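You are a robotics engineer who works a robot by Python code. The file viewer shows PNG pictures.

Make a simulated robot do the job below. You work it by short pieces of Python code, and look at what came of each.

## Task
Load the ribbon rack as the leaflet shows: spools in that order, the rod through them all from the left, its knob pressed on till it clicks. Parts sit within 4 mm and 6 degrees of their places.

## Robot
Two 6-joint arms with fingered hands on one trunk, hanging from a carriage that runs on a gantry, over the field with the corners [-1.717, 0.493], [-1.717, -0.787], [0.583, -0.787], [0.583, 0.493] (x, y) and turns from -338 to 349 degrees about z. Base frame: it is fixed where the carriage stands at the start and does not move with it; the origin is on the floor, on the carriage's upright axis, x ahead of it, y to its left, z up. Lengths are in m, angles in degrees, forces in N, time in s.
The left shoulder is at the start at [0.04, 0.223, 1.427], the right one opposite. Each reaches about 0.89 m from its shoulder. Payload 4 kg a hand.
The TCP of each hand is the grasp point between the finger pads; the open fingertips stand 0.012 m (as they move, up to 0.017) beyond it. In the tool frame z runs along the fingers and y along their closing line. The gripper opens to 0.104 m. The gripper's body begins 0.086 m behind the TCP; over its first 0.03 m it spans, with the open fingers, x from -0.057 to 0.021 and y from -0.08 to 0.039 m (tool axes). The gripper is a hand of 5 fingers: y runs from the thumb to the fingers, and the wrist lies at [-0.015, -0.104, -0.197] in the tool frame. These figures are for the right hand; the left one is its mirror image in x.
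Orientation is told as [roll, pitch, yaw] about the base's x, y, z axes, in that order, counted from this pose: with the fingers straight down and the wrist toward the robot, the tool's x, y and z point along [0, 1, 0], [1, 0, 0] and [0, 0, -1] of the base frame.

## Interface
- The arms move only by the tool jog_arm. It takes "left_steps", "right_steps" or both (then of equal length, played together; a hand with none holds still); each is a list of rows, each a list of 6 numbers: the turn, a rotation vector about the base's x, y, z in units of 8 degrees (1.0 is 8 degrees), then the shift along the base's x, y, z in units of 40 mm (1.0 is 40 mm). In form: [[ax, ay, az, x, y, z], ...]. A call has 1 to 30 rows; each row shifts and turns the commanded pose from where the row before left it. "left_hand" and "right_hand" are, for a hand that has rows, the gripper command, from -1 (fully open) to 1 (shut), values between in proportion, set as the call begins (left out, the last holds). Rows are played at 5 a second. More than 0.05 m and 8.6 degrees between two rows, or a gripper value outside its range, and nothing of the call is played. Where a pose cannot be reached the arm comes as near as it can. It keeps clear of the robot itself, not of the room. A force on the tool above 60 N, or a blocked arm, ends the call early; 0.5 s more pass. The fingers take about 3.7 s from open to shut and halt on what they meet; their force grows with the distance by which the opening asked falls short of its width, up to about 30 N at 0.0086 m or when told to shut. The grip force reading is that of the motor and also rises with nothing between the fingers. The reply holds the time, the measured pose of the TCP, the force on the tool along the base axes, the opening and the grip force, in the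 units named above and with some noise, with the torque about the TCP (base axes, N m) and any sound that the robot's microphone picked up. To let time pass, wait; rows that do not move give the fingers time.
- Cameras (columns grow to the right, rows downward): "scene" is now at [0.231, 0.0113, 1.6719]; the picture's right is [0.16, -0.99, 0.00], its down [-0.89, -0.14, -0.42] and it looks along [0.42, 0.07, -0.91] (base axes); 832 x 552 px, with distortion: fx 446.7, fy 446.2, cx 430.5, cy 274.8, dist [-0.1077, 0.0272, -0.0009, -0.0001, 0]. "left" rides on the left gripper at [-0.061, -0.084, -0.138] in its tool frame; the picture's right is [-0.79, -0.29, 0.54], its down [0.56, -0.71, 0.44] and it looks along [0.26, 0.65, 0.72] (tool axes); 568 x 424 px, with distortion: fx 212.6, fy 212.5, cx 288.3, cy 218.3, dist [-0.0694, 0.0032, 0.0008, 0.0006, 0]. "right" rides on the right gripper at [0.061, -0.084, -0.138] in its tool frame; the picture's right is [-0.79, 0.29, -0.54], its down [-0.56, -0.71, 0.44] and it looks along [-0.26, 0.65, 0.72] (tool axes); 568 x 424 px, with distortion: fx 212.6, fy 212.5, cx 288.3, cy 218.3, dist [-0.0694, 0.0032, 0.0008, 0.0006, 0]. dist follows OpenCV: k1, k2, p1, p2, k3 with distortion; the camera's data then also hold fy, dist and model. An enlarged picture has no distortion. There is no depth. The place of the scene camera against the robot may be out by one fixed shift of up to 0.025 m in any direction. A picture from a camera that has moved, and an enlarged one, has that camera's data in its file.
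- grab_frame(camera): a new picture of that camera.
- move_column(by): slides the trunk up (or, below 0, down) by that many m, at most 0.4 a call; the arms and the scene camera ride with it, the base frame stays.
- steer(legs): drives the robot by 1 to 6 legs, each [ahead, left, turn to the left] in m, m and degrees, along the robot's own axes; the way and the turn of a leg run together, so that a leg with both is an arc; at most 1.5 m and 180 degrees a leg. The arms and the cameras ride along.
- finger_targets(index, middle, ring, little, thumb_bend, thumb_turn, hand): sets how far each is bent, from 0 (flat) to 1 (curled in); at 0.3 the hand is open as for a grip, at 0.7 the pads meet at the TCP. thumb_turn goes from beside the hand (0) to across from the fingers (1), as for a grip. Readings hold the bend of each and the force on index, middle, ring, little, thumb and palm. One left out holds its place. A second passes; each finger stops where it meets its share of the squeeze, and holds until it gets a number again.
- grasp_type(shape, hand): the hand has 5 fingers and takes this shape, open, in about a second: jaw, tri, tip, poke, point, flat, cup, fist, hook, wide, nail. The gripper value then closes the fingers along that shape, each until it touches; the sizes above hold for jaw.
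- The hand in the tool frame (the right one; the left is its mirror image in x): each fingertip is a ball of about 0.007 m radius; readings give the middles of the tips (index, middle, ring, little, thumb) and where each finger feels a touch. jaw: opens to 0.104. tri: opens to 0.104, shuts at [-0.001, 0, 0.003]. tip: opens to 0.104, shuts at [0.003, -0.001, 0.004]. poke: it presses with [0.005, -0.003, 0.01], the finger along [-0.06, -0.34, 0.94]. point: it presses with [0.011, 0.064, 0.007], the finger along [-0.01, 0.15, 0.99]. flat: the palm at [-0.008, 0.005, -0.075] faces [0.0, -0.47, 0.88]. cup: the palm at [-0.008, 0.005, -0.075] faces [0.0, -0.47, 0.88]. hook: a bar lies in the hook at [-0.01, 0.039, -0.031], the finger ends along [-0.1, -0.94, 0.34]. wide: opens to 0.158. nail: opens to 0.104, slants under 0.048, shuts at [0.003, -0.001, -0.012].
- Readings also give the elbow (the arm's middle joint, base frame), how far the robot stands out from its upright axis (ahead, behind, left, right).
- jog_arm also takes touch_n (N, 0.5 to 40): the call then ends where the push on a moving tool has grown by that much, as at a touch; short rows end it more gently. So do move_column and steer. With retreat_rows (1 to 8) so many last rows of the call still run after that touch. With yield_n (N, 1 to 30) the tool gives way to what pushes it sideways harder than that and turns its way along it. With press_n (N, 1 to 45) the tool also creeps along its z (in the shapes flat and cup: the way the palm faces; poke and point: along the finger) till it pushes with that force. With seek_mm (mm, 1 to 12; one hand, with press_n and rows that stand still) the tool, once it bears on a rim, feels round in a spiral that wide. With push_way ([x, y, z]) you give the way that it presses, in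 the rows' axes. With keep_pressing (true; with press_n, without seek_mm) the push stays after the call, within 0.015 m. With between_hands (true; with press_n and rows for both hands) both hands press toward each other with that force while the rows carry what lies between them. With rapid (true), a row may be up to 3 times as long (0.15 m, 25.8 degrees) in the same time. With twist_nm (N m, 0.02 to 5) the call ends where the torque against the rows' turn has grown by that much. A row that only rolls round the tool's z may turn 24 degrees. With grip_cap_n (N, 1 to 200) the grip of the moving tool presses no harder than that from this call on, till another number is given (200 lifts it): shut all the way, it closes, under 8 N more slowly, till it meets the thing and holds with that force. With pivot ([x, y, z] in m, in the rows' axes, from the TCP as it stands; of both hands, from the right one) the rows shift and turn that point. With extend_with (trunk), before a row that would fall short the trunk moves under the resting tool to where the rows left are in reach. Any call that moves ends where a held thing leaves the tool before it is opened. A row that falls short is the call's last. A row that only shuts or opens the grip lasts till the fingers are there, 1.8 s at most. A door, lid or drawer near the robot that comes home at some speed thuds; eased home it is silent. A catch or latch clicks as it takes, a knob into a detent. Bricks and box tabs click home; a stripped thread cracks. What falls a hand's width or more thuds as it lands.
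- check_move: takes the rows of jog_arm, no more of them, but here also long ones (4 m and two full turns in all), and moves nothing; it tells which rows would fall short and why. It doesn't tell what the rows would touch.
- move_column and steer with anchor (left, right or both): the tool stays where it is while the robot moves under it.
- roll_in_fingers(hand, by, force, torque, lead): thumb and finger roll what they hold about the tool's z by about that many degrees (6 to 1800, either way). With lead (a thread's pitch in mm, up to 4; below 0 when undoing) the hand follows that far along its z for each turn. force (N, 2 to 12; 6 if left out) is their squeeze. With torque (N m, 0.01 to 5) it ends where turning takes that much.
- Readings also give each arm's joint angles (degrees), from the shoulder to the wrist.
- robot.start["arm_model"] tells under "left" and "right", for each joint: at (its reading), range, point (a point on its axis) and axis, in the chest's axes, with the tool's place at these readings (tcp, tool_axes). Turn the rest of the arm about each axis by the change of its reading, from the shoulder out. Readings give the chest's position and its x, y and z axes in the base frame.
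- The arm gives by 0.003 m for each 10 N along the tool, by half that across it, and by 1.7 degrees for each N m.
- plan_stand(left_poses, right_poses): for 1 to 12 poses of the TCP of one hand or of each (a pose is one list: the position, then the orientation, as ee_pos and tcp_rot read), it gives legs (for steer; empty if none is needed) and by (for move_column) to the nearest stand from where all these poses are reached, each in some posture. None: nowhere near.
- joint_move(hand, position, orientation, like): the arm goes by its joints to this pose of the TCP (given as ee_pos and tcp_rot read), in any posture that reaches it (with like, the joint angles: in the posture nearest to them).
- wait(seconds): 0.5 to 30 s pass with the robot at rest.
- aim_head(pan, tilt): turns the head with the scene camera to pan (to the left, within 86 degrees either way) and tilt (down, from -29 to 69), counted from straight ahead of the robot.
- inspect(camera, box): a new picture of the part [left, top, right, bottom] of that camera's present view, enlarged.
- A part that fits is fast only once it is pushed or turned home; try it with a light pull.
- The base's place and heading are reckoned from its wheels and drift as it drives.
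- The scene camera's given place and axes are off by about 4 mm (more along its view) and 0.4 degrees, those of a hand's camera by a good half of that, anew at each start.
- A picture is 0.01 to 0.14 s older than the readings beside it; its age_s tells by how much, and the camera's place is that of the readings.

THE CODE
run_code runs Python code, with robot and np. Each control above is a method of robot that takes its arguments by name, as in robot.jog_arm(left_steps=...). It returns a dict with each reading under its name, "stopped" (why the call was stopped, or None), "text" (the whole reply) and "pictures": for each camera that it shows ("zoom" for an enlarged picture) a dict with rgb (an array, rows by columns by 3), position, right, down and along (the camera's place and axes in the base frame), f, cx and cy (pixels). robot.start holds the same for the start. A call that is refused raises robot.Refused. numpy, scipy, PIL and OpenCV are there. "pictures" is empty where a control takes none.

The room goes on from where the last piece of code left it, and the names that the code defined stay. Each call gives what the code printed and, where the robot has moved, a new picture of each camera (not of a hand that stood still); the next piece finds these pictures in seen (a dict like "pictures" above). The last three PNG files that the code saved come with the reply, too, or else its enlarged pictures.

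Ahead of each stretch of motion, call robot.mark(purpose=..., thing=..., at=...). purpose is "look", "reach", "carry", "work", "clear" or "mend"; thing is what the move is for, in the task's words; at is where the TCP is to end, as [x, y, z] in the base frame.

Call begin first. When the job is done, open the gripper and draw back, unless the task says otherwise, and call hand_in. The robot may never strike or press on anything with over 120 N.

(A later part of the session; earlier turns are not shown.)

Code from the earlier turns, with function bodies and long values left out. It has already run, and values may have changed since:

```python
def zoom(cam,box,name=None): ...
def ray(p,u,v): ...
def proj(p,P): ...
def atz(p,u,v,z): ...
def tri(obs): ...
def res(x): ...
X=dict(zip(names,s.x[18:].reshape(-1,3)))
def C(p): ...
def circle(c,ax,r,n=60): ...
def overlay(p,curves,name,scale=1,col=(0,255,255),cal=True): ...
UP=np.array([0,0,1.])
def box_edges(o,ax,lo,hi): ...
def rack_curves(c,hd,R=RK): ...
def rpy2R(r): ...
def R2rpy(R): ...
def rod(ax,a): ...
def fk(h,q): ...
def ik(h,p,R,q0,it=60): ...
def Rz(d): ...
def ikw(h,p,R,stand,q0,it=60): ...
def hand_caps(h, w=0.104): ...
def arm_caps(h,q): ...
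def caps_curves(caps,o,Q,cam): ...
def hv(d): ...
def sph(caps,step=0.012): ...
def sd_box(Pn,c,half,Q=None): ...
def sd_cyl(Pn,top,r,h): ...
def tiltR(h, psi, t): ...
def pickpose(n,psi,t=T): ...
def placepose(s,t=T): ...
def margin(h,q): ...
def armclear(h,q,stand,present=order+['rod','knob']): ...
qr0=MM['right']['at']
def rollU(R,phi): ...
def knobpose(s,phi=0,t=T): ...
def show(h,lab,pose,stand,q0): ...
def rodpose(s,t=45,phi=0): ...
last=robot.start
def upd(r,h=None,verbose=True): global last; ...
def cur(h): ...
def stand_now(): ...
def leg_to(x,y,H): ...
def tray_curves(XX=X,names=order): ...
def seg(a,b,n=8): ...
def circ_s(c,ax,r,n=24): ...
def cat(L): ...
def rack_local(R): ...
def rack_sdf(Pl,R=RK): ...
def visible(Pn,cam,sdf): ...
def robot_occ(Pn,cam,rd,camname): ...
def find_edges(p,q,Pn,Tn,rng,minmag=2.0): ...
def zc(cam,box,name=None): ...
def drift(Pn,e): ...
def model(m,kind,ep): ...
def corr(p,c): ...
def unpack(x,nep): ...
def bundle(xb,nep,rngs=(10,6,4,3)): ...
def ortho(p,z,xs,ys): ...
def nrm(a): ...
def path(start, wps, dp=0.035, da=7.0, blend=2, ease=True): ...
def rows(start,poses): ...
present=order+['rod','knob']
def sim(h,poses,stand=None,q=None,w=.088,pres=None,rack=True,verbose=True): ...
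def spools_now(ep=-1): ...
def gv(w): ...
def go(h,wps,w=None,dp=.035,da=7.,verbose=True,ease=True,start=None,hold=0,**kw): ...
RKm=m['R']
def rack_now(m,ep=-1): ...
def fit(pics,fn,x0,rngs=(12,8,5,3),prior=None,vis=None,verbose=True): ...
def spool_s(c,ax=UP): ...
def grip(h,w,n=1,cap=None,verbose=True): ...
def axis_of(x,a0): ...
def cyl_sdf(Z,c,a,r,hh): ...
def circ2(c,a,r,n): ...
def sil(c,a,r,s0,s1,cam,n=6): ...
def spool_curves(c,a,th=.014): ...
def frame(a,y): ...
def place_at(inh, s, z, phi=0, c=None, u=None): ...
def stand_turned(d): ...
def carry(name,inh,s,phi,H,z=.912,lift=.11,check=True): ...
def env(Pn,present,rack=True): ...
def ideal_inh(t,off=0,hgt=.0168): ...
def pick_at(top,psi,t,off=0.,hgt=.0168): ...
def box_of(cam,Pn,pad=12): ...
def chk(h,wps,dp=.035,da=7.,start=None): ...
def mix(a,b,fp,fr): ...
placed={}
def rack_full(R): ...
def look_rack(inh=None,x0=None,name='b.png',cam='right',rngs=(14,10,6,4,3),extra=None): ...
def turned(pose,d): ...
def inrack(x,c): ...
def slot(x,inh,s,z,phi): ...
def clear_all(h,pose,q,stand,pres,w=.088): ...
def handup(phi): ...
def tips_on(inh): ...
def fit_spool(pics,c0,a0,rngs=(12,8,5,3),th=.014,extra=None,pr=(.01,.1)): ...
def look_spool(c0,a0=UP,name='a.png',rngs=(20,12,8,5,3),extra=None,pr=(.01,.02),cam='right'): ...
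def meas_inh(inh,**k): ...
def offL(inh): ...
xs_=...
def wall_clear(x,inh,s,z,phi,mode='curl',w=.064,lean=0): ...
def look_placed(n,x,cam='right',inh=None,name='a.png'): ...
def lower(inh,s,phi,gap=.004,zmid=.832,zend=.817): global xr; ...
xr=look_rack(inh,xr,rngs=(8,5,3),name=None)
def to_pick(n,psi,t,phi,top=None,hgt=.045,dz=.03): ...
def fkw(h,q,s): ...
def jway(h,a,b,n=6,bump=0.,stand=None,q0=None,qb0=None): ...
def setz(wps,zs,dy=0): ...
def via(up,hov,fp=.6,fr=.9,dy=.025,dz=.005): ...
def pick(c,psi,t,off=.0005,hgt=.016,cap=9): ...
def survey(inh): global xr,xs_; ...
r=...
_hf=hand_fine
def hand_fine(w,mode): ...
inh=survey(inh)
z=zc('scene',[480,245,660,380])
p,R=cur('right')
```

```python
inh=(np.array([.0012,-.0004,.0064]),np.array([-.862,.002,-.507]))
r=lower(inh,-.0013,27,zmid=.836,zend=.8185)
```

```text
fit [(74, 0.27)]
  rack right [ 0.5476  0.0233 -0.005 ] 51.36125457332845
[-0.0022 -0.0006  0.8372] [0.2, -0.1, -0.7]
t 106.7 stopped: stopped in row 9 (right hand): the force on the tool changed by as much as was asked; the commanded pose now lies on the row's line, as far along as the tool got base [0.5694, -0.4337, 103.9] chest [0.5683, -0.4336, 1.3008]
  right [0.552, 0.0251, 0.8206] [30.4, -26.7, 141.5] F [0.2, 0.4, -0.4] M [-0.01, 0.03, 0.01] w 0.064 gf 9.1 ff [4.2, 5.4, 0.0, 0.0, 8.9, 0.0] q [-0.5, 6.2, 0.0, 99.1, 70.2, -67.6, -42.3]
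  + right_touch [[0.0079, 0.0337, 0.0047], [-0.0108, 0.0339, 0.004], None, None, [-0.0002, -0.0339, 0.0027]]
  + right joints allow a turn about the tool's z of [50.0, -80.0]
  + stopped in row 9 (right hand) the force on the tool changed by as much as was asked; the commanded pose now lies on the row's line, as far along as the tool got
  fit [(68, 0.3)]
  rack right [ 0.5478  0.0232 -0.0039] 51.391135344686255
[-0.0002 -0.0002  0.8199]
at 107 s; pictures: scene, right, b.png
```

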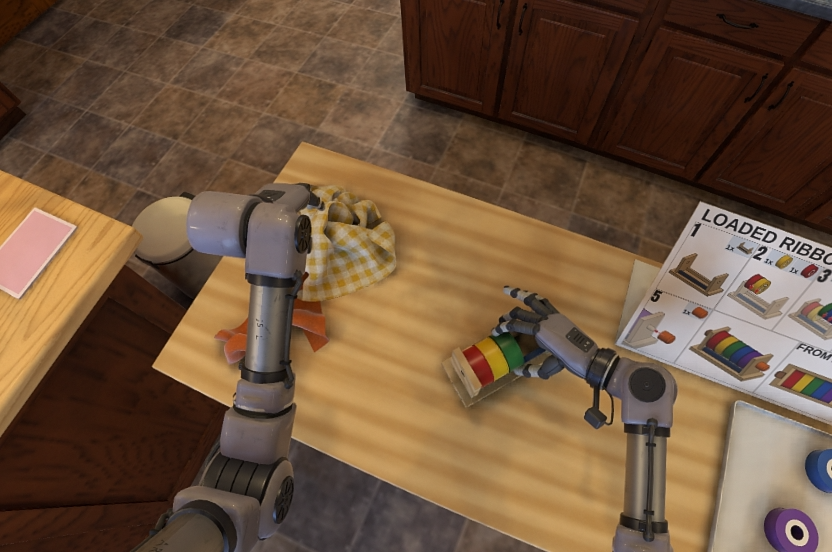

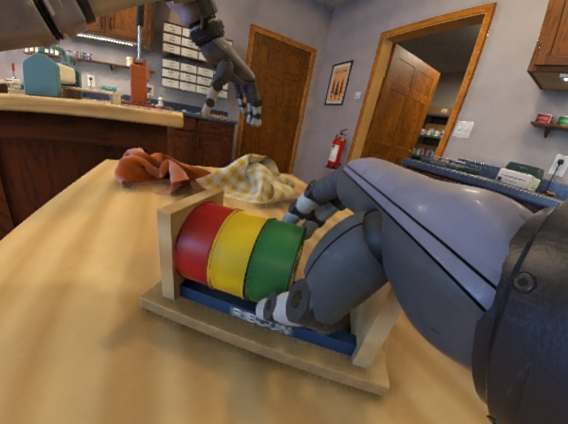

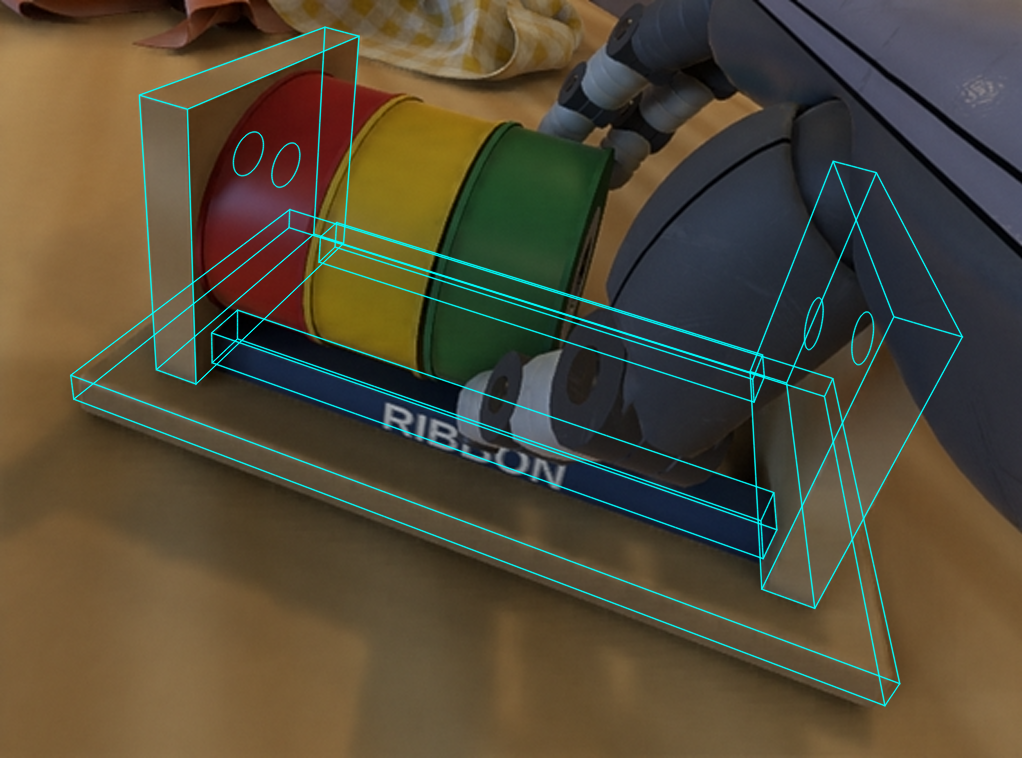

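```python
def ft(h='right',**k):
    r=upd(robot.finger_targets(hand=h,**k),verbose=False);print(r['time'],r['stopped'],r[h+'_grip_width'],r[h+'_bend'],r[h+'_finger forces'],r[h+'_fingertips']);return r
p,R=cur('right');robot.mark(purpose='clear',thing='green spool',at=(p+UP*.09).tolist())
for i in range(3):
    r=ft(index=.35,middle=.35,thumb_bend=.36)
    if r['right_grip_width']>.084: break
placed['green']=-.001
s=stand_now()
for n,pres,ts_,psis in (('blue',['purple','rod','knob'],(54,57,60),(60,70,80,90,100,110,120,135)),('purple',['blue','rod','knob'],(50,58),(50,60,70,80))):
  for t in ts_:
    for psi in psis:
        G=pick_at(X[n],psi,t);q,e=ikw('right',*G,s,qr0);print(n,t,psi,q.round(0),round(e,4),clear_all('right',G,q,s,pres))
```

```text
108.0 None 0.0856 [0.39, 0.35, 0.05, 0.09, 0.33, 1.0] [0.1, 0.0, 0.0, 0.1, 0.0, 0.0] [[0.0098, 0.0464, 0.0038], [-0.0097, 0.0535, 0.0039], [-0.0349, 0.0922, -0.0199], [-0.0578, 0.07, -0.0329], [-0.0028, -0.0526, 0.0026]]
blue 54 60 [  0.  28.  66. -37. -71.  38.] 0.0 arm:rim38 cam:rim18 hand:rim-3
blue 54 70 [ -6.  29.  72. -37. -64.  36.] 0.0 arm:rim34 cam:rim18 hand:rim-3
blue 54 80 [-13.  32.  76. -37. -56.  36.] 0.0 arm:rim31 cam:rim19 hand:rim-2
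blue 54 90 [-19.  35.  79. -38. -47.  37.] 0.0 arm:rim31 cam:rim22 hand:rim-1
blue 54 100 [-25.  39.  79. -43. -37.  42.] 0.0 arm:rod22 cam:purple26 hand:rim3
blue 54 110 [-30.  44.  77. -53. -27.  54.] 0.0 arm:rod22 cam:purple10 hand:rim9
blue 54 120 [-34.  52.  73. -79. -18.  83.] 0.0 arm:rod46 cam:purple3 hand:rim11
blue 54 135 [ -37.   62.   70. -130.  -18.  136.] 0.0 arm:purple48 cam:purple6 hand:rim17
blue 57 60 [  2.  27.  63. -40. -71.  38.] 0.0001 arm:rim31 cam:rim10 hand:rim-4
blue 57 70 [ -5.  28.  69. -41. -64.  36.] 0.0 arm:rim27 cam:rim10 hand:rim-4
blue 57 80 [-12.  31.  74. -41. -56.  36.] 0.0 arm:rim23 cam:rim11 hand:rim-4
blue 57 90 [-18.  34.  77. -43. -47.  38.] 0.0 arm:rim22 cam:rim14 hand:rim-2
blue 57 100 [-24.  38.  78. -47. -38.  43.] 0.0 arm:rod14 cam:rim22 hand:rim2
blue 57 110 [-29.  43.  76. -58. -28.  56.] 0.0 arm:rod14 cam:purple6 hand:rim8
blue 57 120 [-33.  50.  73. -82. -21.  83.] 0.0 arm:rod39 cam:purple-4 hand:rim12
blue 57 135 [ -36.   60.   69. -127.  -20.  130.] 0.0 arm:purple42 cam:purple-1 hand:rim17
blue 60 60 [  3.  26.  60. -44. -71.  38.] 0.0001 arm:rim25 cam:rim2 hand:rim-5
blue 60 70 [ -4.  27.  67. -44. -64.  36.] 0.0001 arm:rim21 cam:rim2 hand:rim-5
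blue 60 80 [-11.  30.  72. -45. -57.  36.] 0.0001 arm:rim15 cam:rim3 hand:rim-5
blue 60 90 [-17.  33.  75. -47. -48.  38.] 0.0 arm:rim13 cam:rim5 hand:rim-2
blue 60 100 [-23.  37.  76. -52. -39.  44.] 0.0 arm:rod7 cam:rim15 hand:rim2
blue 60 110 [-28.  42.  75. -63. -30.  58.] 0.0 arm:rod7 cam:purple3 hand:rim8
blue 60 120 [-32.  49.  72. -85. -23.  82.] 0.0 arm:rod31 cam:purple-10 hand:rim12
blue 60 135 [ -36.   58.   68. -126.  -22.  126.] 0.0 arm:purple35 cam:purple-5 hand:purple17
purple 50 50 [-17.  24.  90. -34. -89.  46.] 0.0 arm:table61 cam:table45 hand:rod15
purple 50 60 [-23.  25.  94. -36. -81.  44.] 0.0 arm:table61 cam:table45 hand:rod12
purple 50 70 [-29.  27.  97. -38. -73.  43.] 0.0 arm:table60 cam:table45 hand:rod9
purple 50 80 [-35.  29.  99. -40. -64.  44.] 0.0 arm:table60 cam:table45 hand:rod6
purple 58 50 [-14.  21.  83. -42. -90.  43.] 0.0 arm:table38 cam:table24 hand:rod15
purple 58 60 [-19.  21.  88. -44. -82.  41.] 0.0001 arm:table37 cam:table24 hand:rod12
purple 58 70 [-25.  23.  91. -47. -74.  40.] 0.0 arm:table37 cam:table24 hand:rod9
purple 58 80 [-31.  25.  94. -50. -65.  41.] 0.0 arm:table37 cam:table24 hand:rod5
at 108 s; pictures: scene, right
```

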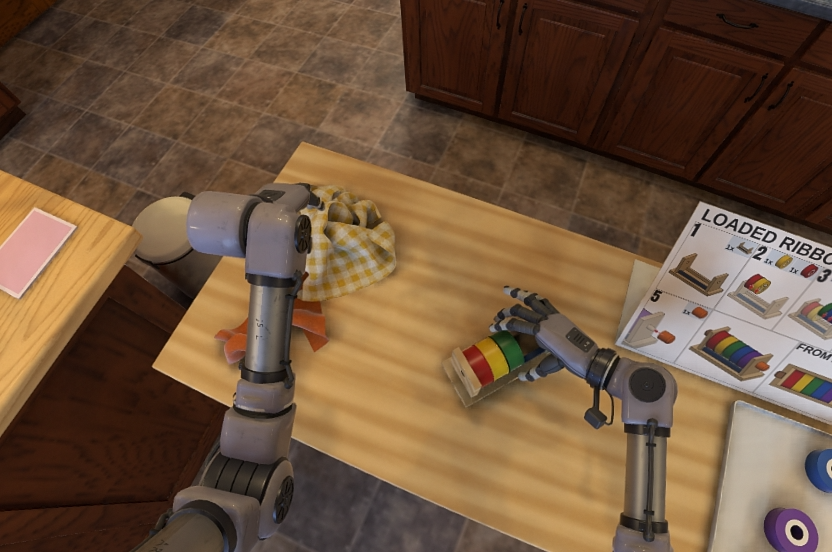

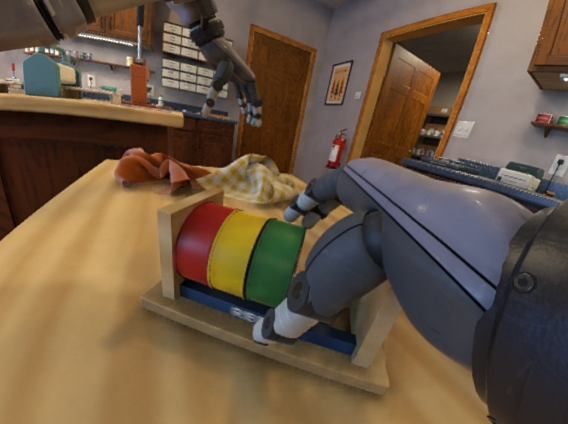

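```python
for t in (52,54,56):
    print(t,[(phi,wall_clear(xr,ideal_inh(t,0,.016),.028,.8205,phi,'flat')[0]) for phi in (15,20,25,30)])
def fine_path(ps,w,mode,pres):
    A,r_=sph(hand_fine(w,mode),.006);o=[];o2=[]
    for p,R in ps:
        W=A@R.T+p;o.append((rack_sdf((W-xr[:3])@rod(UP,xr[3]),RKm)-r_).min());D=env(W,pres,False);o2.append(min((D[k]-r_).min() for k in D))
    print('rack',np.round(np.array(o)*1000)[:8],'env',np.round(np.array(o2)*1000))
G=pick_at(X['blue'],108,54);hov=(G[0]+UP*.045,G[1]);st=cur('right');up=(st[0]+handup(24)*.10,st[1]);w2=[up,via(up,hov,.65,.8,0,.01),hov];ps=path(st,w2,.036,7.5);sim('right',ps[2:])
fine_path(ps+[G],.088,'flat',['purple','rod','knob'])
if chk('right',w2,.036,7.5) and chk('right',w2+[G],.048,8.4):
    robot.mark(purpose='reach',thing='blue spool',at=G[0].tolist())
    r=go('right',w2,dp=.036,da=7.5);print(r['right_fingertips'],r['right_bend'])
    c,a=look_spool(X['blue']-UP*.014)
```

```text
52 [(15, -0.5), (20, 0.9), (25, 2.1), (30, 3.1)]
54 [(15, 0.8), (20, 1.5), (25, 3.0), (30, 3.1)]
56 [(15, 1.4), (20, 2.5), (25, 4.2), (30, 3.1)]
right: n=18 maxdq=18 err=0.0000 margin=12 sing=36 clear=(0.023, 'blue', 17) qend=[-36.  51.  88. -40. -36.  49.]
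rack [12. 39. 58. 63. 58. 55. 66. 82.] env [ 42.  74.  93. 107. 114. 113. 107. 100.  92.  87.  83.  78.  74.  69.  64.  58.  53.  47.  40.  36.   2.]
t 112.5 stopped: None base [0.5694, -0.4338, 103.9] chest [0.5685, -0.4336, 1.3008]
  right [1.1328, 0.0394, 0.8297] [-54.0, -0.1, 108.2] F [-0.1, -0.5, -0.7] M [-0.02, 0.02, -0.02] w 0.0979 gf 0.1 ff [0.0, 0.1, 0.0, 0.0, 0.1, 0.1] q [-36.3, 51.3, 0.0, 88.3, -41.0, -35.4, 49.8]
  + right joints allow a turn about the tool's z of [160.0, -170.0]
[[0.0095, 0.0525, 0.0041], [-0.0097, 0.0535, 0.0039], [-0.0349, 0.0922, -0.0199], [-0.0578, 0.07, -0.0329], [-0.0035, -0.0598, 0.0016]] [0.35, 0.35, 0.05, 0.09, 0.15, 1.0]
  fit [(146, 0.21)]
  spool right [1.1409 0.0394 0.7789] [0.0007 0.0008 1.    ] in tool [ 0.0365 -0.0026  0.0361] [-0.8095  0.0023 -0.5871]
at 112 s; pictures: scene, right, a.png
```

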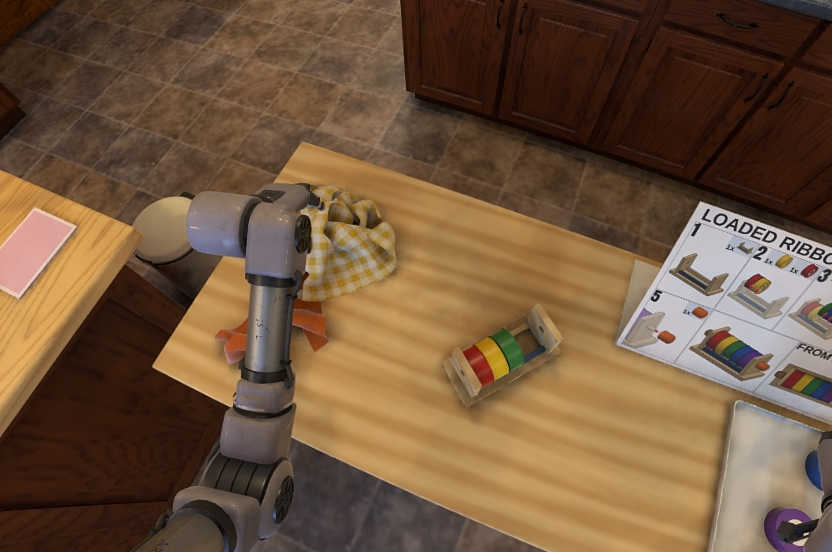

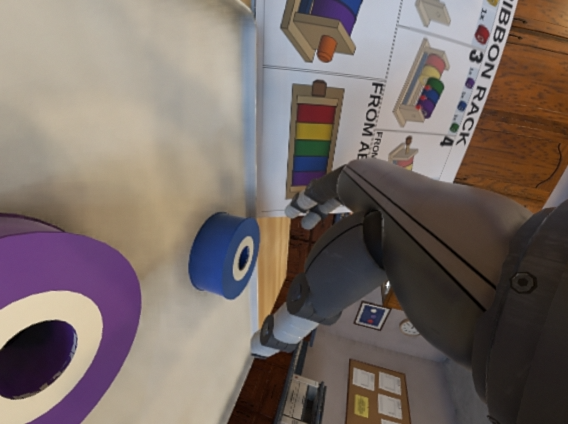

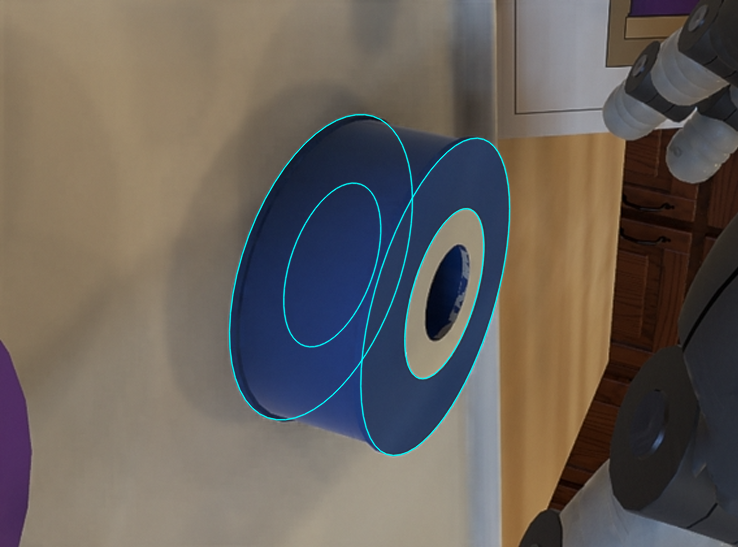

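```python
def descend(c,psi,t,off=.0005,hgt=.016):
    G=pick_at(c+UP*.014,psi,t,off,hgt);inh=(G[1].T@(c-G[0]),G[1].T@UP)
    r=go('right',[G],dp=.015,touch_n=2.5)
    if r['stopped']: p,R=cur('right');inh=(R.T@(c-p),R.T@UP)
    inh=meas_inh(inh);tips_on(inh);return inh,(not r['stopped'] and abs(offL(inh))<.003)
inh,ok=descend(c,108,54,.0003,.0157)
if ok:
    r=ft(index=.7,middle=.7,thumb_bend=.7,thumb_turn=.98)
    inh=meas_inh(inh);tips_on(inh)
```

```text
t 114.8 stopped: None base [0.5694, -0.4337, 103.9] chest [0.5683, -0.4336, 1.3008]
  right [1.139, 0.0395, 0.7839] [-54.0, -0.2, 108.2] F [-0.3, 0.2, -1.0] M [0.0, 0.0, 0.03] w 0.0979 gf 0.0 ff [0.1, 0.0, 0.0, 0.0, 0.0, 0.1] q [-29.2, 43.8, 0.0, 76.9, -52.1, -27.9, 53.3]
  + right joints allow a turn about the tool's z of [150.0, -10.0]
  fit [(112, 0.2)]
  spool right [1.14   0.0399 0.7794] [-0.0001 -0.0001  1.    ] in tool [0.003  0.0001 0.0035] [-0.8089  0.0034 -0.5879]
  tips (along axis, toward hand, y): [(-5.4, 3.4, 52.4), (10.2, -7.8, 53.4), (6.2, -2.3, -59.9)]
116.1 None 0.0665 [0.41, 0.42, 0.05, 0.09, 0.33, 1.0] [3.0, 0.8, 0.0, 0.0, 4.7, 0.0] [[0.0094, 0.042, 0.0056], [-0.0101, 0.042, 0.0066], [-0.0349, 0.0922, -0.0199], [-0.0578, 0.07, -0.0329], [-0.0027, -0.0382, 0.0057]]
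  fit [(94, 0.11)]
  spool right [1.1415 0.0397 0.7798] [-0.0009  0.0018  1.    ] in tool [ 0.0027 -0.0002  0.0055] [-0.8088  0.0055 -0.588 ]
  tips (along axis, toward hand, y): [(-5.2, 3.8, 42.2), (9.9, -8.4, 42.2), (4.0, -3.4, -38.0)]
at 116 s; pictures: scene, right, a.png
```

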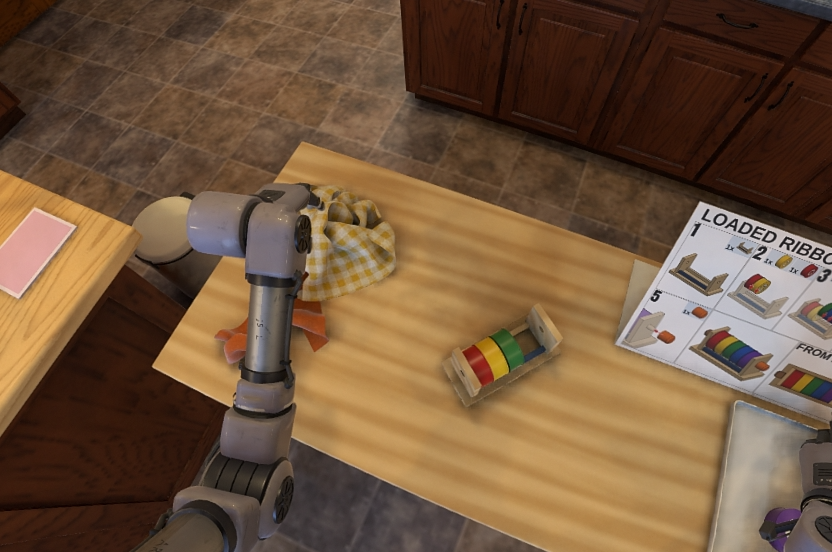

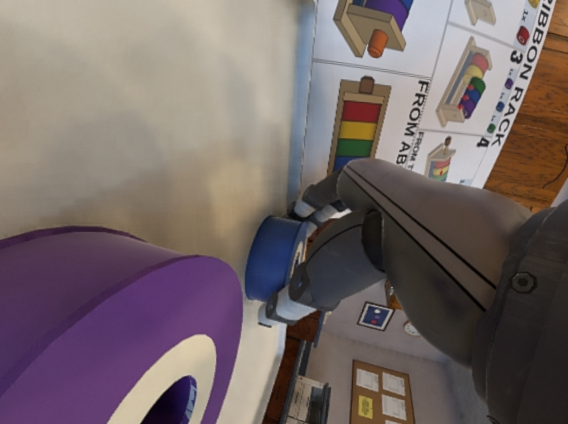

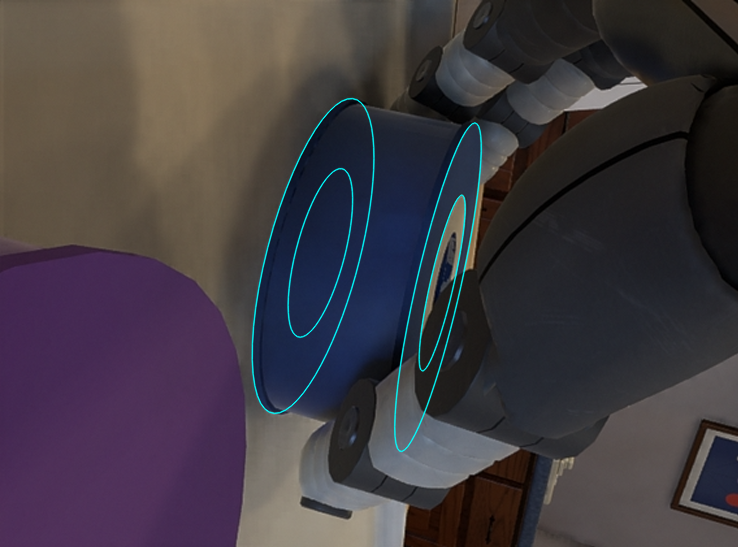

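```python
r=ft(index=.7,middle=.7,thumb_bend=.7);print(r.get('right_touch'))
inh=meas_inh(inh);tips_on(inh)
if min(r['right_finger forces'][:2])>2:
    present.remove('blue')
    robot.mark(purpose='carry',thing='blue spool',at=slot(xr,inh,.028,.82,25)[0].tolist())
    st=cur('right');r=go('right',[(st[0]+UP*.025,st[1])],dp=.010);print(r['right_fingertips'],r['right_bend'])
    inh=meas_inh(inh);tips_on(inh)
p,R=cur('right');z=zc('right',[215,170,400,360]);overlay(z,caps_curves(hand_caps('right',.064)[:9],p,R,z['position']),'b.png',1.5);
```

```text
117.3 None 0.0678 [0.45, 0.45, 0.05, 0.09, 0.35, 1.0] [0.9, 0.9, 0.0, 0.0, 1.7, 0.0] [[0.0086, 0.0369, 0.0071], [-0.0099, 0.0368, 0.0084], [-0.0349, 0.0922, -0.0199], [-0.0578, 0.07, -0.0329], [-0.008, -0.0444, 0.0045]]
[[0.0079, 0.0312, 0.0059], [-0.0106, 0.0307, 0.0074], None, None, [-0.008, -0.038, 0.0035]]
  fit [(72, 0.75)]
  spool right [1.1415 0.0385 0.7795] [0.0074 0.003  1.    ] in tool [ 0.0018 -0.0014  0.0045] [-0.8137  0.0041 -0.5813]
  tips (along axis, toward hand, y): [(-6.9, 1.8, 38.3), (7.4, -10.0, 38.2), (7.8, -5.7, -43.0)]
at 117 s; pictures: scene, a.png, b.png
```

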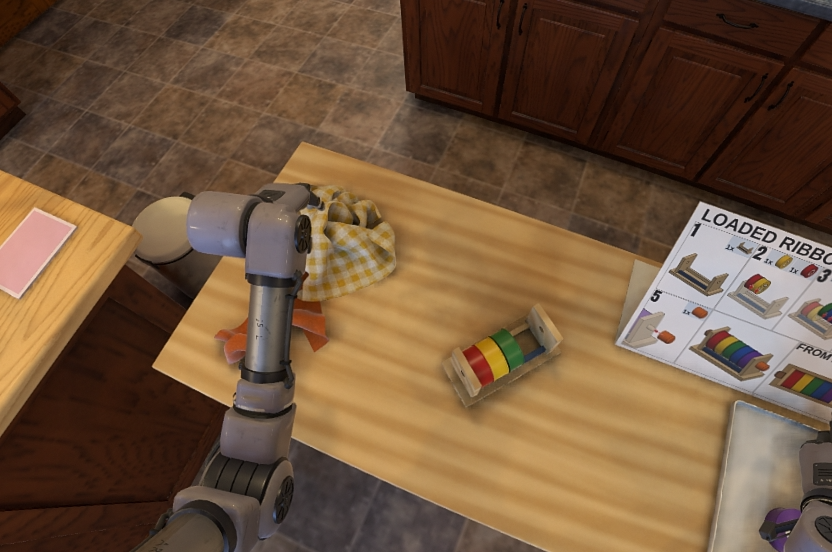

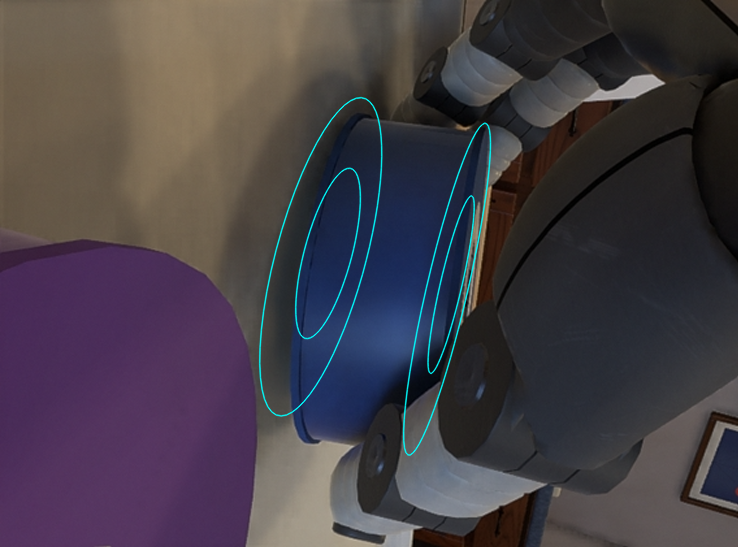

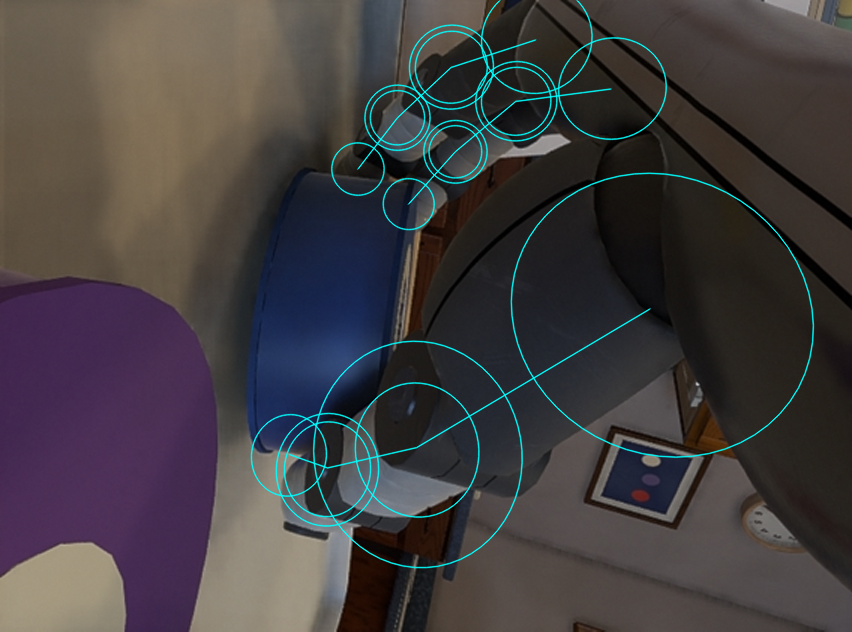

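```python
p,R=cur('right');robot.mark(purpose='mend',thing='blue spool',at=p.tolist())
r=upd(robot.grasp_type(shape='jaw',hand='right'),'right');print(r['right_fingertips'],r['right_bend'])
c,a=look_spool(c-hv(108)*.004,rngs=(16,10,6,3),pr=(.004,.005));p,R=cur('right');inh=(R.T@(c-p),R.T@UP);tips_on(inh)
```

```text
t 118.2 stopped: None base [0.5694, -0.4337, 103.9] chest [0.5683, -0.4337, 1.3008]
  right [1.1386, 0.0391, 0.7837] [-54.0, -0.2, 108.2] F [0.9, -0.8, -0.7] M [-0.03, 0.0, -0.04] w 0.0934 gf 0.0 ff [0.4, 0.0, 0.0, 0.0, 0.1, 0.0] q [-29.1, 43.9, 0.0, 76.8, -52.1, -27.7, 53.4]
  + right_touch [[0.0073, 0.0655, 0.0081], None, None, None, None]
[[0.0112, 0.0575, 0.0026], [-0.0096, 0.0579, 0.0036], [-0.0323, 0.0635, -0.0022], [-0.0557, 0.0553, -0.0189], [0.0003, -0.0596, 0.0015]] [0.31, 0.31, 0.26, 0.28, 0.37, 0.98]
  fit [(104, 0.17)]
  spool right [1.1417 0.0368 0.7792] [-0.0004  0.0004  1.    ] in tool [ 0.0024 -0.0031  0.0045] [-0.8089  0.004  -0.588 ]
  tips (along axis, toward hand, y): [(-5.8, 6.7, 60.6), (10.4, -6.3, 61.0), (3.2, 1.2, -56.5)]
at 118 s; pictures: scene, right, a.png
```

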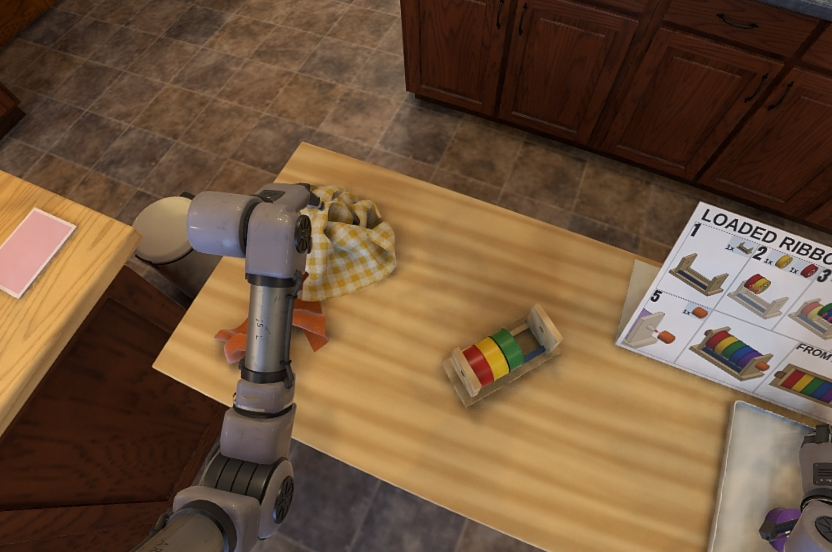

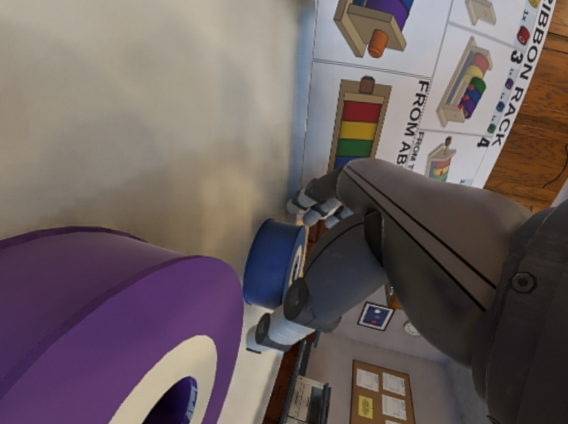

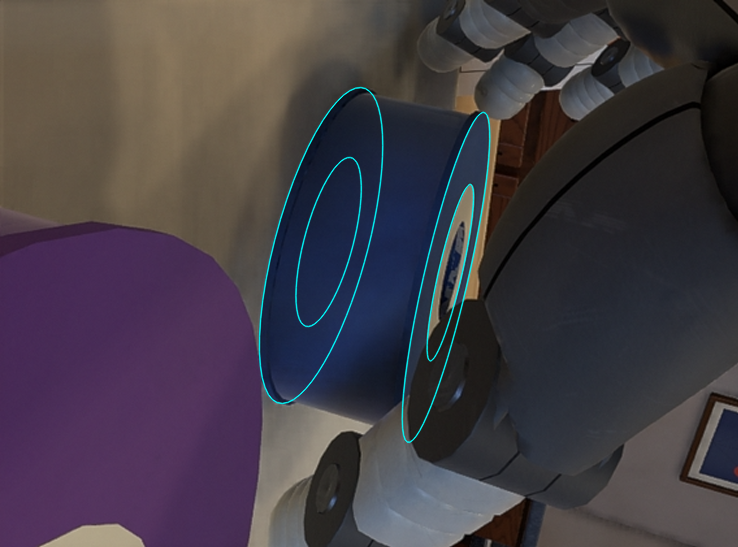

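```python
p,R=cur('right');r=go('right',[(p-R[:,1]*.0027-UP*.0005,R)],w=.057,hold=9,grip_cap_n=9);print(r['right_fingertips'],r['right_bend'])
inh=(np.array([.002,-.0004,.0042]),inh[1]);inh=meas_inh(inh);tips_on(inh)
```

```text
t 122.3 stopped: None base [0.5694, -0.4337, 103.9] chest [0.5683, -0.4337, 1.3008]
  right [1.1395, 0.0364, 0.785] [-54.0, -0.2, 108.2] F [0.9, 0.2, 0.8] M [-0.02, -0.03, 0.02] w 0.0648 gf 9.2 ff [3.7, 3.7, 0.0, 0.0, 7.6, 0.1] q [-29.8, 44.1, 0.0, 77.1, -52.5, -27.9, 54.3]
  + left_mean force [0.03, -0.08, 0.05]
  + right_mean force [-0.14, 0.0, 0.0]
  + right_touch [[0.0082, 0.036, 0.0053], [-0.0102, 0.0353, 0.0024], None, None, [0.0001, -0.0324, 0.0034]]
  + right joints allow a turn about the tool's z of [150.0, -10.0]
[[0.0093, 0.0401, 0.004], [-0.0103, 0.0403, 0.0036], [-0.0291, 0.0352, -0.0006], [-0.0504, 0.0353, -0.012], [-0.0002, -0.0393, 0.0031]] [0.44, 0.44, 0.49, 0.49, 0.46, 1.0]
  fit [(89, 0.82)]
  spool right [1.1409 0.0365 0.781 ] [0.0091 0.0097 0.9999] in tool [ 0.0024 -0.0003  0.0035] [-0.8158  0.0099 -0.5782]
  tips (along axis, toward hand, y): [(-5.5, 3.6, 40.4), (10.7, -7.5, 40.6), (1.9, -1.2, -39.0)]
at 122 s; pictures: scene, right, a.png
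```

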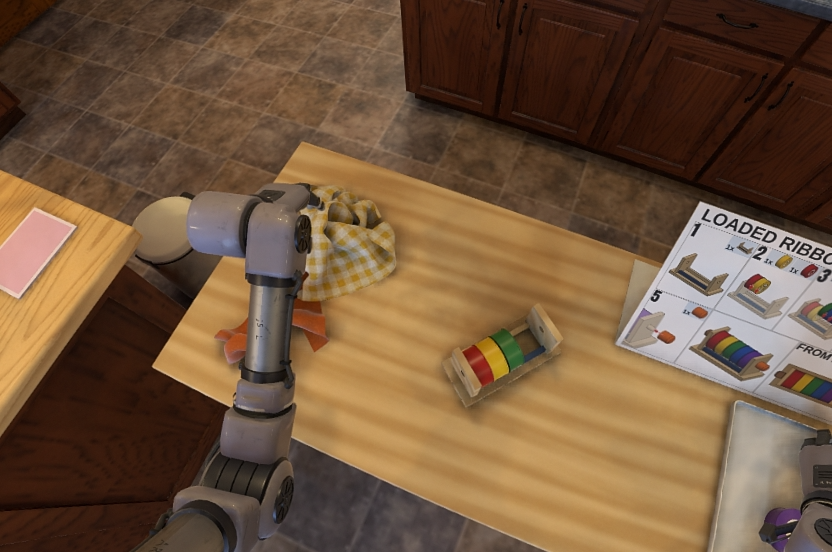

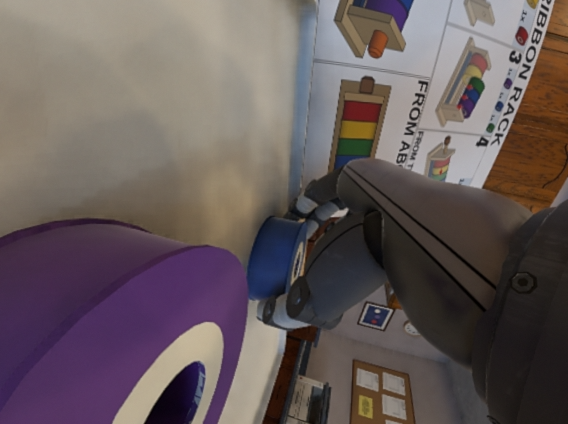

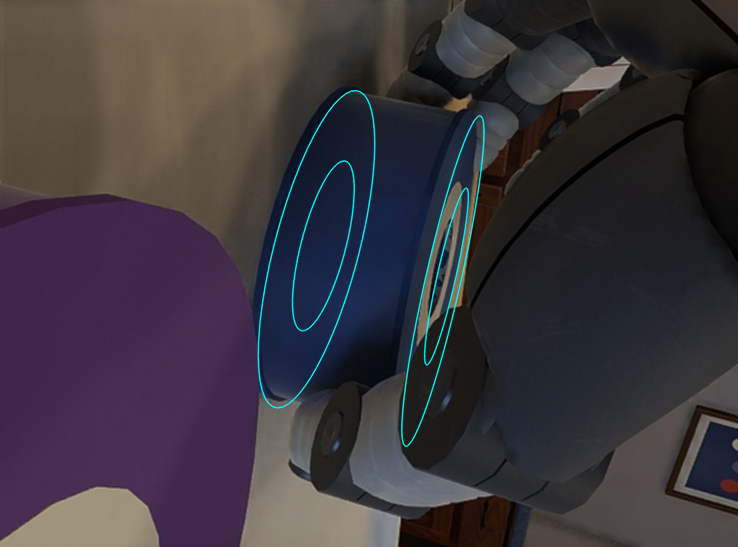

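```python
c,a=look_spool(np.array([1.141,.0375,.7788]),rngs=(10,6,4,3),pr=(.003,.005));p,R=cur('right');inh=(R.T@(c-p),R.T@a);tips_on(inh)
```

```text
fit [(104, 0.25)]
  spool right [1.1409 0.0381 0.779 ] [-0.0031  0.0019  1.    ] in tool [0.0038 0.0012 0.005 ] [-0.8076  0.0062 -0.5897]
  tips (along axis, toward hand, y): [(-3.6, 4.1, 38.9), (12.4, -7.1, 39.1), (4.1, -0.8, -40.5)]
at 122 s; pictures: a.png
```

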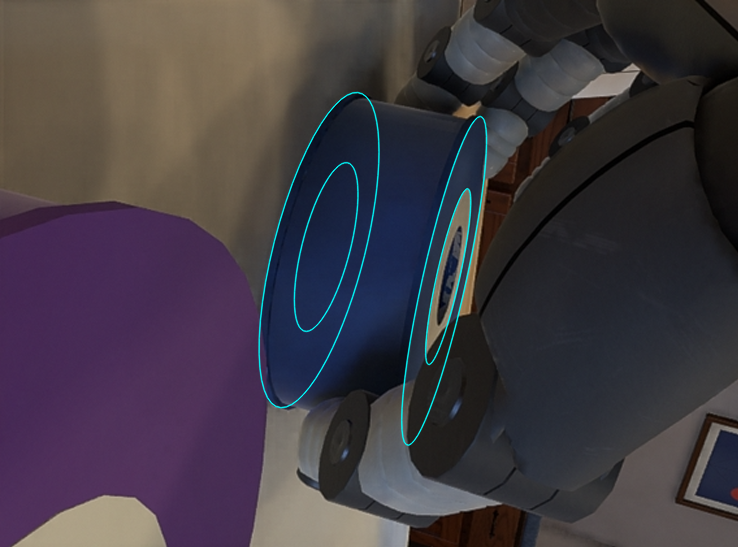

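```python
grip('right',.076,verbose=False)
p,R=cur('right');r=go('right',[(p-UP*.0028+hv(198)*.0007,R)],touch_n=2.5,verbose=False)
r=grip('right',.057,cap=9)
c,a=look_spool(c,rngs=(10,6,4,3),pr=(.003,.005));p,R=cur('right');inh=(R.T@(c-p),R.T@a);tips_on(inh)
```

```text
t 126.1 stopped: None base [0.5694, -0.4337, 103.9] chest [0.5683, -0.4336, 1.3008]
  right [1.1396, 0.0369, 0.7825] [-54.0, -0.2, 108.2] F [-0.2, -0.2, -0.5] M [0.0, 0.02, 0.02] w 0.0655 gf 9.2 ff [4.4, 2.7, 0.1, 0.1, 7.2, 0.0] q [-29.4, 43.8, 0.0, 76.5, -53.1, -27.6, 54.6]
  + left_mean force [-0.04, -0.07, -0.22]
  + right_mean force [0.02, -0.06, 0.21]
  + right_touch [[0.0072, 0.0357, 0.0054], [-0.0097, 0.0359, 0.0041], None, None, [0.0002, -0.0338, 0.0043]]
  + right joints allow a turn about the tool's z of [150.0, -10.0]
  tips [[0.0089, 0.0397, 0.0044], [-0.0096, 0.0401, 0.0042], [-0.0293, 0.0337, 0.0], [-0.0504, 0.0359, -0.0121], [0.0001, -0.0385, 0.003]] [0.45, 0.45, 0.49, 0.49, 0.45, 1.0]
  fit [(92, 0.21)]
  spool right [1.1405 0.038  0.7784] [-0.0015  0.0001  1.    ] in tool [0.0027 0.0007 0.0033] [-0.8082  0.0041 -0.5889]
  tips (along axis, toward hand, y): [(-5.5, 2.8, 39.0), (9.6, -7.9, 39.4), (2.1, -1.2, -39.2)]
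at 126 s; pictures: scene, a.png
```

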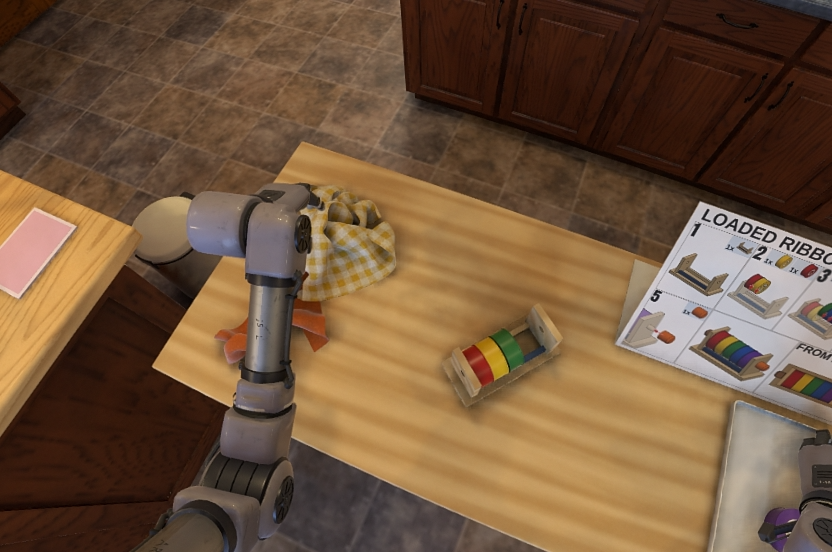

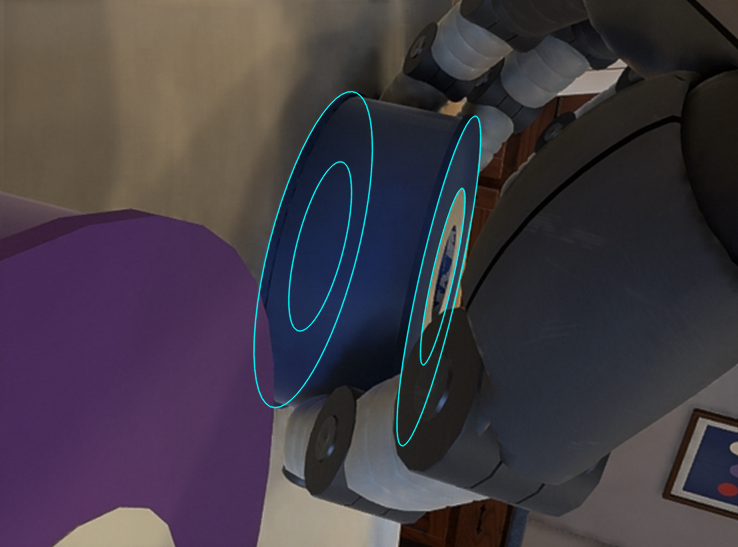

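```python
present.remove('blue')
robot.mark(purpose='carry',thing='blue spool',at=slot(xr,inh,.028,.82,25)[0].tolist())
st=cur('right');r=go('right',[(st[0]+UP*.025,st[1])],dp=.012);inh=meas_inh(inh,name=None);tips_on(inh)
st=cur('right');up=(st[0]+UP*.03,st[1]);pre=slot(xr,inh,.031,.912,22);wps=[up,via(pre,up,.65,.8,0,.005),pre]
sim('right',path(st,wps,.033,6.5),w=.064)
if not r['stopped'] and abs(offL(inh))<.0035 and chk('right',wps,.033,6.5):
    r=go('right',wps,dp=.033,da=6.5);print(r['right_fingertips'],r['right_bend'])
    if not r['stopped']: inh=survey(inh);v=look_placed('green',xr,inh=inh)
```

```text
t 127.3 stopped: None base [0.5694, -0.4338, 103.9] chest [0.5683, -0.4336, 1.3008]
  right [1.1377, 0.0362, 0.8076] [-53.9, -0.1, 108.2] F [-0.3, -0.5, 0.4] M [-0.02, -0.02, -0.01] w 0.0655 gf 8.9 ff [4.3, 3.0, 0.1, 0.1, 7.4, 0.1] q [-33.5, 47.9, 0.0, 83.0, -46.1, -31.5, 51.8]
  + right_touch [[0.0077, 0.0354, 0.0049], [-0.01, 0.0348, 0.003], None, None, [0.0, -0.0336, 0.0037]]
  + right joints allow a turn about the tool's z of [160.0, -170.0]
  fit [(95, 0.11)]
  spool right [1.1397 0.038  0.805 ] [-0.0201 -0.0081  0.9998] in tool [0.0006 0.0011 0.0035] [-0.795   0.0003 -0.6065]
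  tips (along axis, toward hand, y): [(-7.1, 4.3, 38.6), (7.7, -6.8, 39.0), (0.7, 0.1, -39.6)]
right: n=21 maxdq=8 err=0.0001 margin=16 sing=34 clear=(0.029, 'rack', 19) qend=[  6.  12. 106.  74. -77. -23.]
t 132.0 stopped: None base [0.5694, -0.4337, 103.9] chest [0.5683, -0.4337, 1.3008]
  right [0.57, 0.0488, 0.9089] [37.0, -21.6, 141.5] F [-0.2, 0.6, 1.0] M [0.03, 0.04, 0.02] w 0.0655 gf 9.4 ff [4.4, 2.9, 0.0, 0.1, 7.5, 0.0] q [6.5, 12.2, 0.0, 106.0, 73.0, -77.2, -22.5]
  + right_touch [[0.0081, 0.035, 0.0044], [-0.0096, 0.0341, 0.003], None, None, [-0.001, -0.0345, 0.0038]]
  + right joints allow a turn about the tool's z of [60.0, -70.0]
[[0.0089, 0.0397, 0.0044], [-0.0096, 0.0401, 0.0042], [-0.0293, 0.0337, 0.0], [-0.0502, 0.0347, -0.0128], [0.0001, -0.0385, 0.003]] [0.45, 0.45, 0.49, 0.49, 0.45, 1.0]
  fit [(94, 0.2)]
  spool right [0.5679 0.048  0.9081] [0.6234 0.7819 0.008 ] in tool [0.0008 0.0007 0.0021] [-0.7939  0.0018 -0.608 ]
  tips (along axis, toward hand, y): [(-7.8, 3.1, 39.0), (7.0, -8.0, 39.4), (-0.1, -1.2, -39.2)]
  fit [(87, 0.32)]
  rack right [ 0.5475  0.0233 -0.0034] 51.46659663622067
  fit [(83, 0.25)]
  rack scene [ 0.5424  0.0212 -0.0001] 51.61095703053735
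hand cam [ 0.0321 -0.0006  0.9115] [ 1.     -0.0006  0.008 ]
  fit [(140, 0.15)]
  spool scene [0.5629 0.0467 0.9095] [0.6202 0.7844 0.008 ] in tool [0.0043 0.0041 0.0045] [-0.7948  0.0057 -0.6069]
scene [ 0.0328 -0.0003  0.9096] [1.    0.001 0.008]
  fit [(83, 0.2)]
  spool right [0.5477 0.0236 0.8174] [ 0.6115  0.7912 -0.0005] in tool [-0.0248 -0.0321  0.0887] [-0.8019  0.0128 -0.5973]
green [ 0.0003 -0.0001  0.8208] [ 0.9999  0.0146 -0.0005]
at 132 s; pictures: scene, right, b.png, c.png, a.png
```

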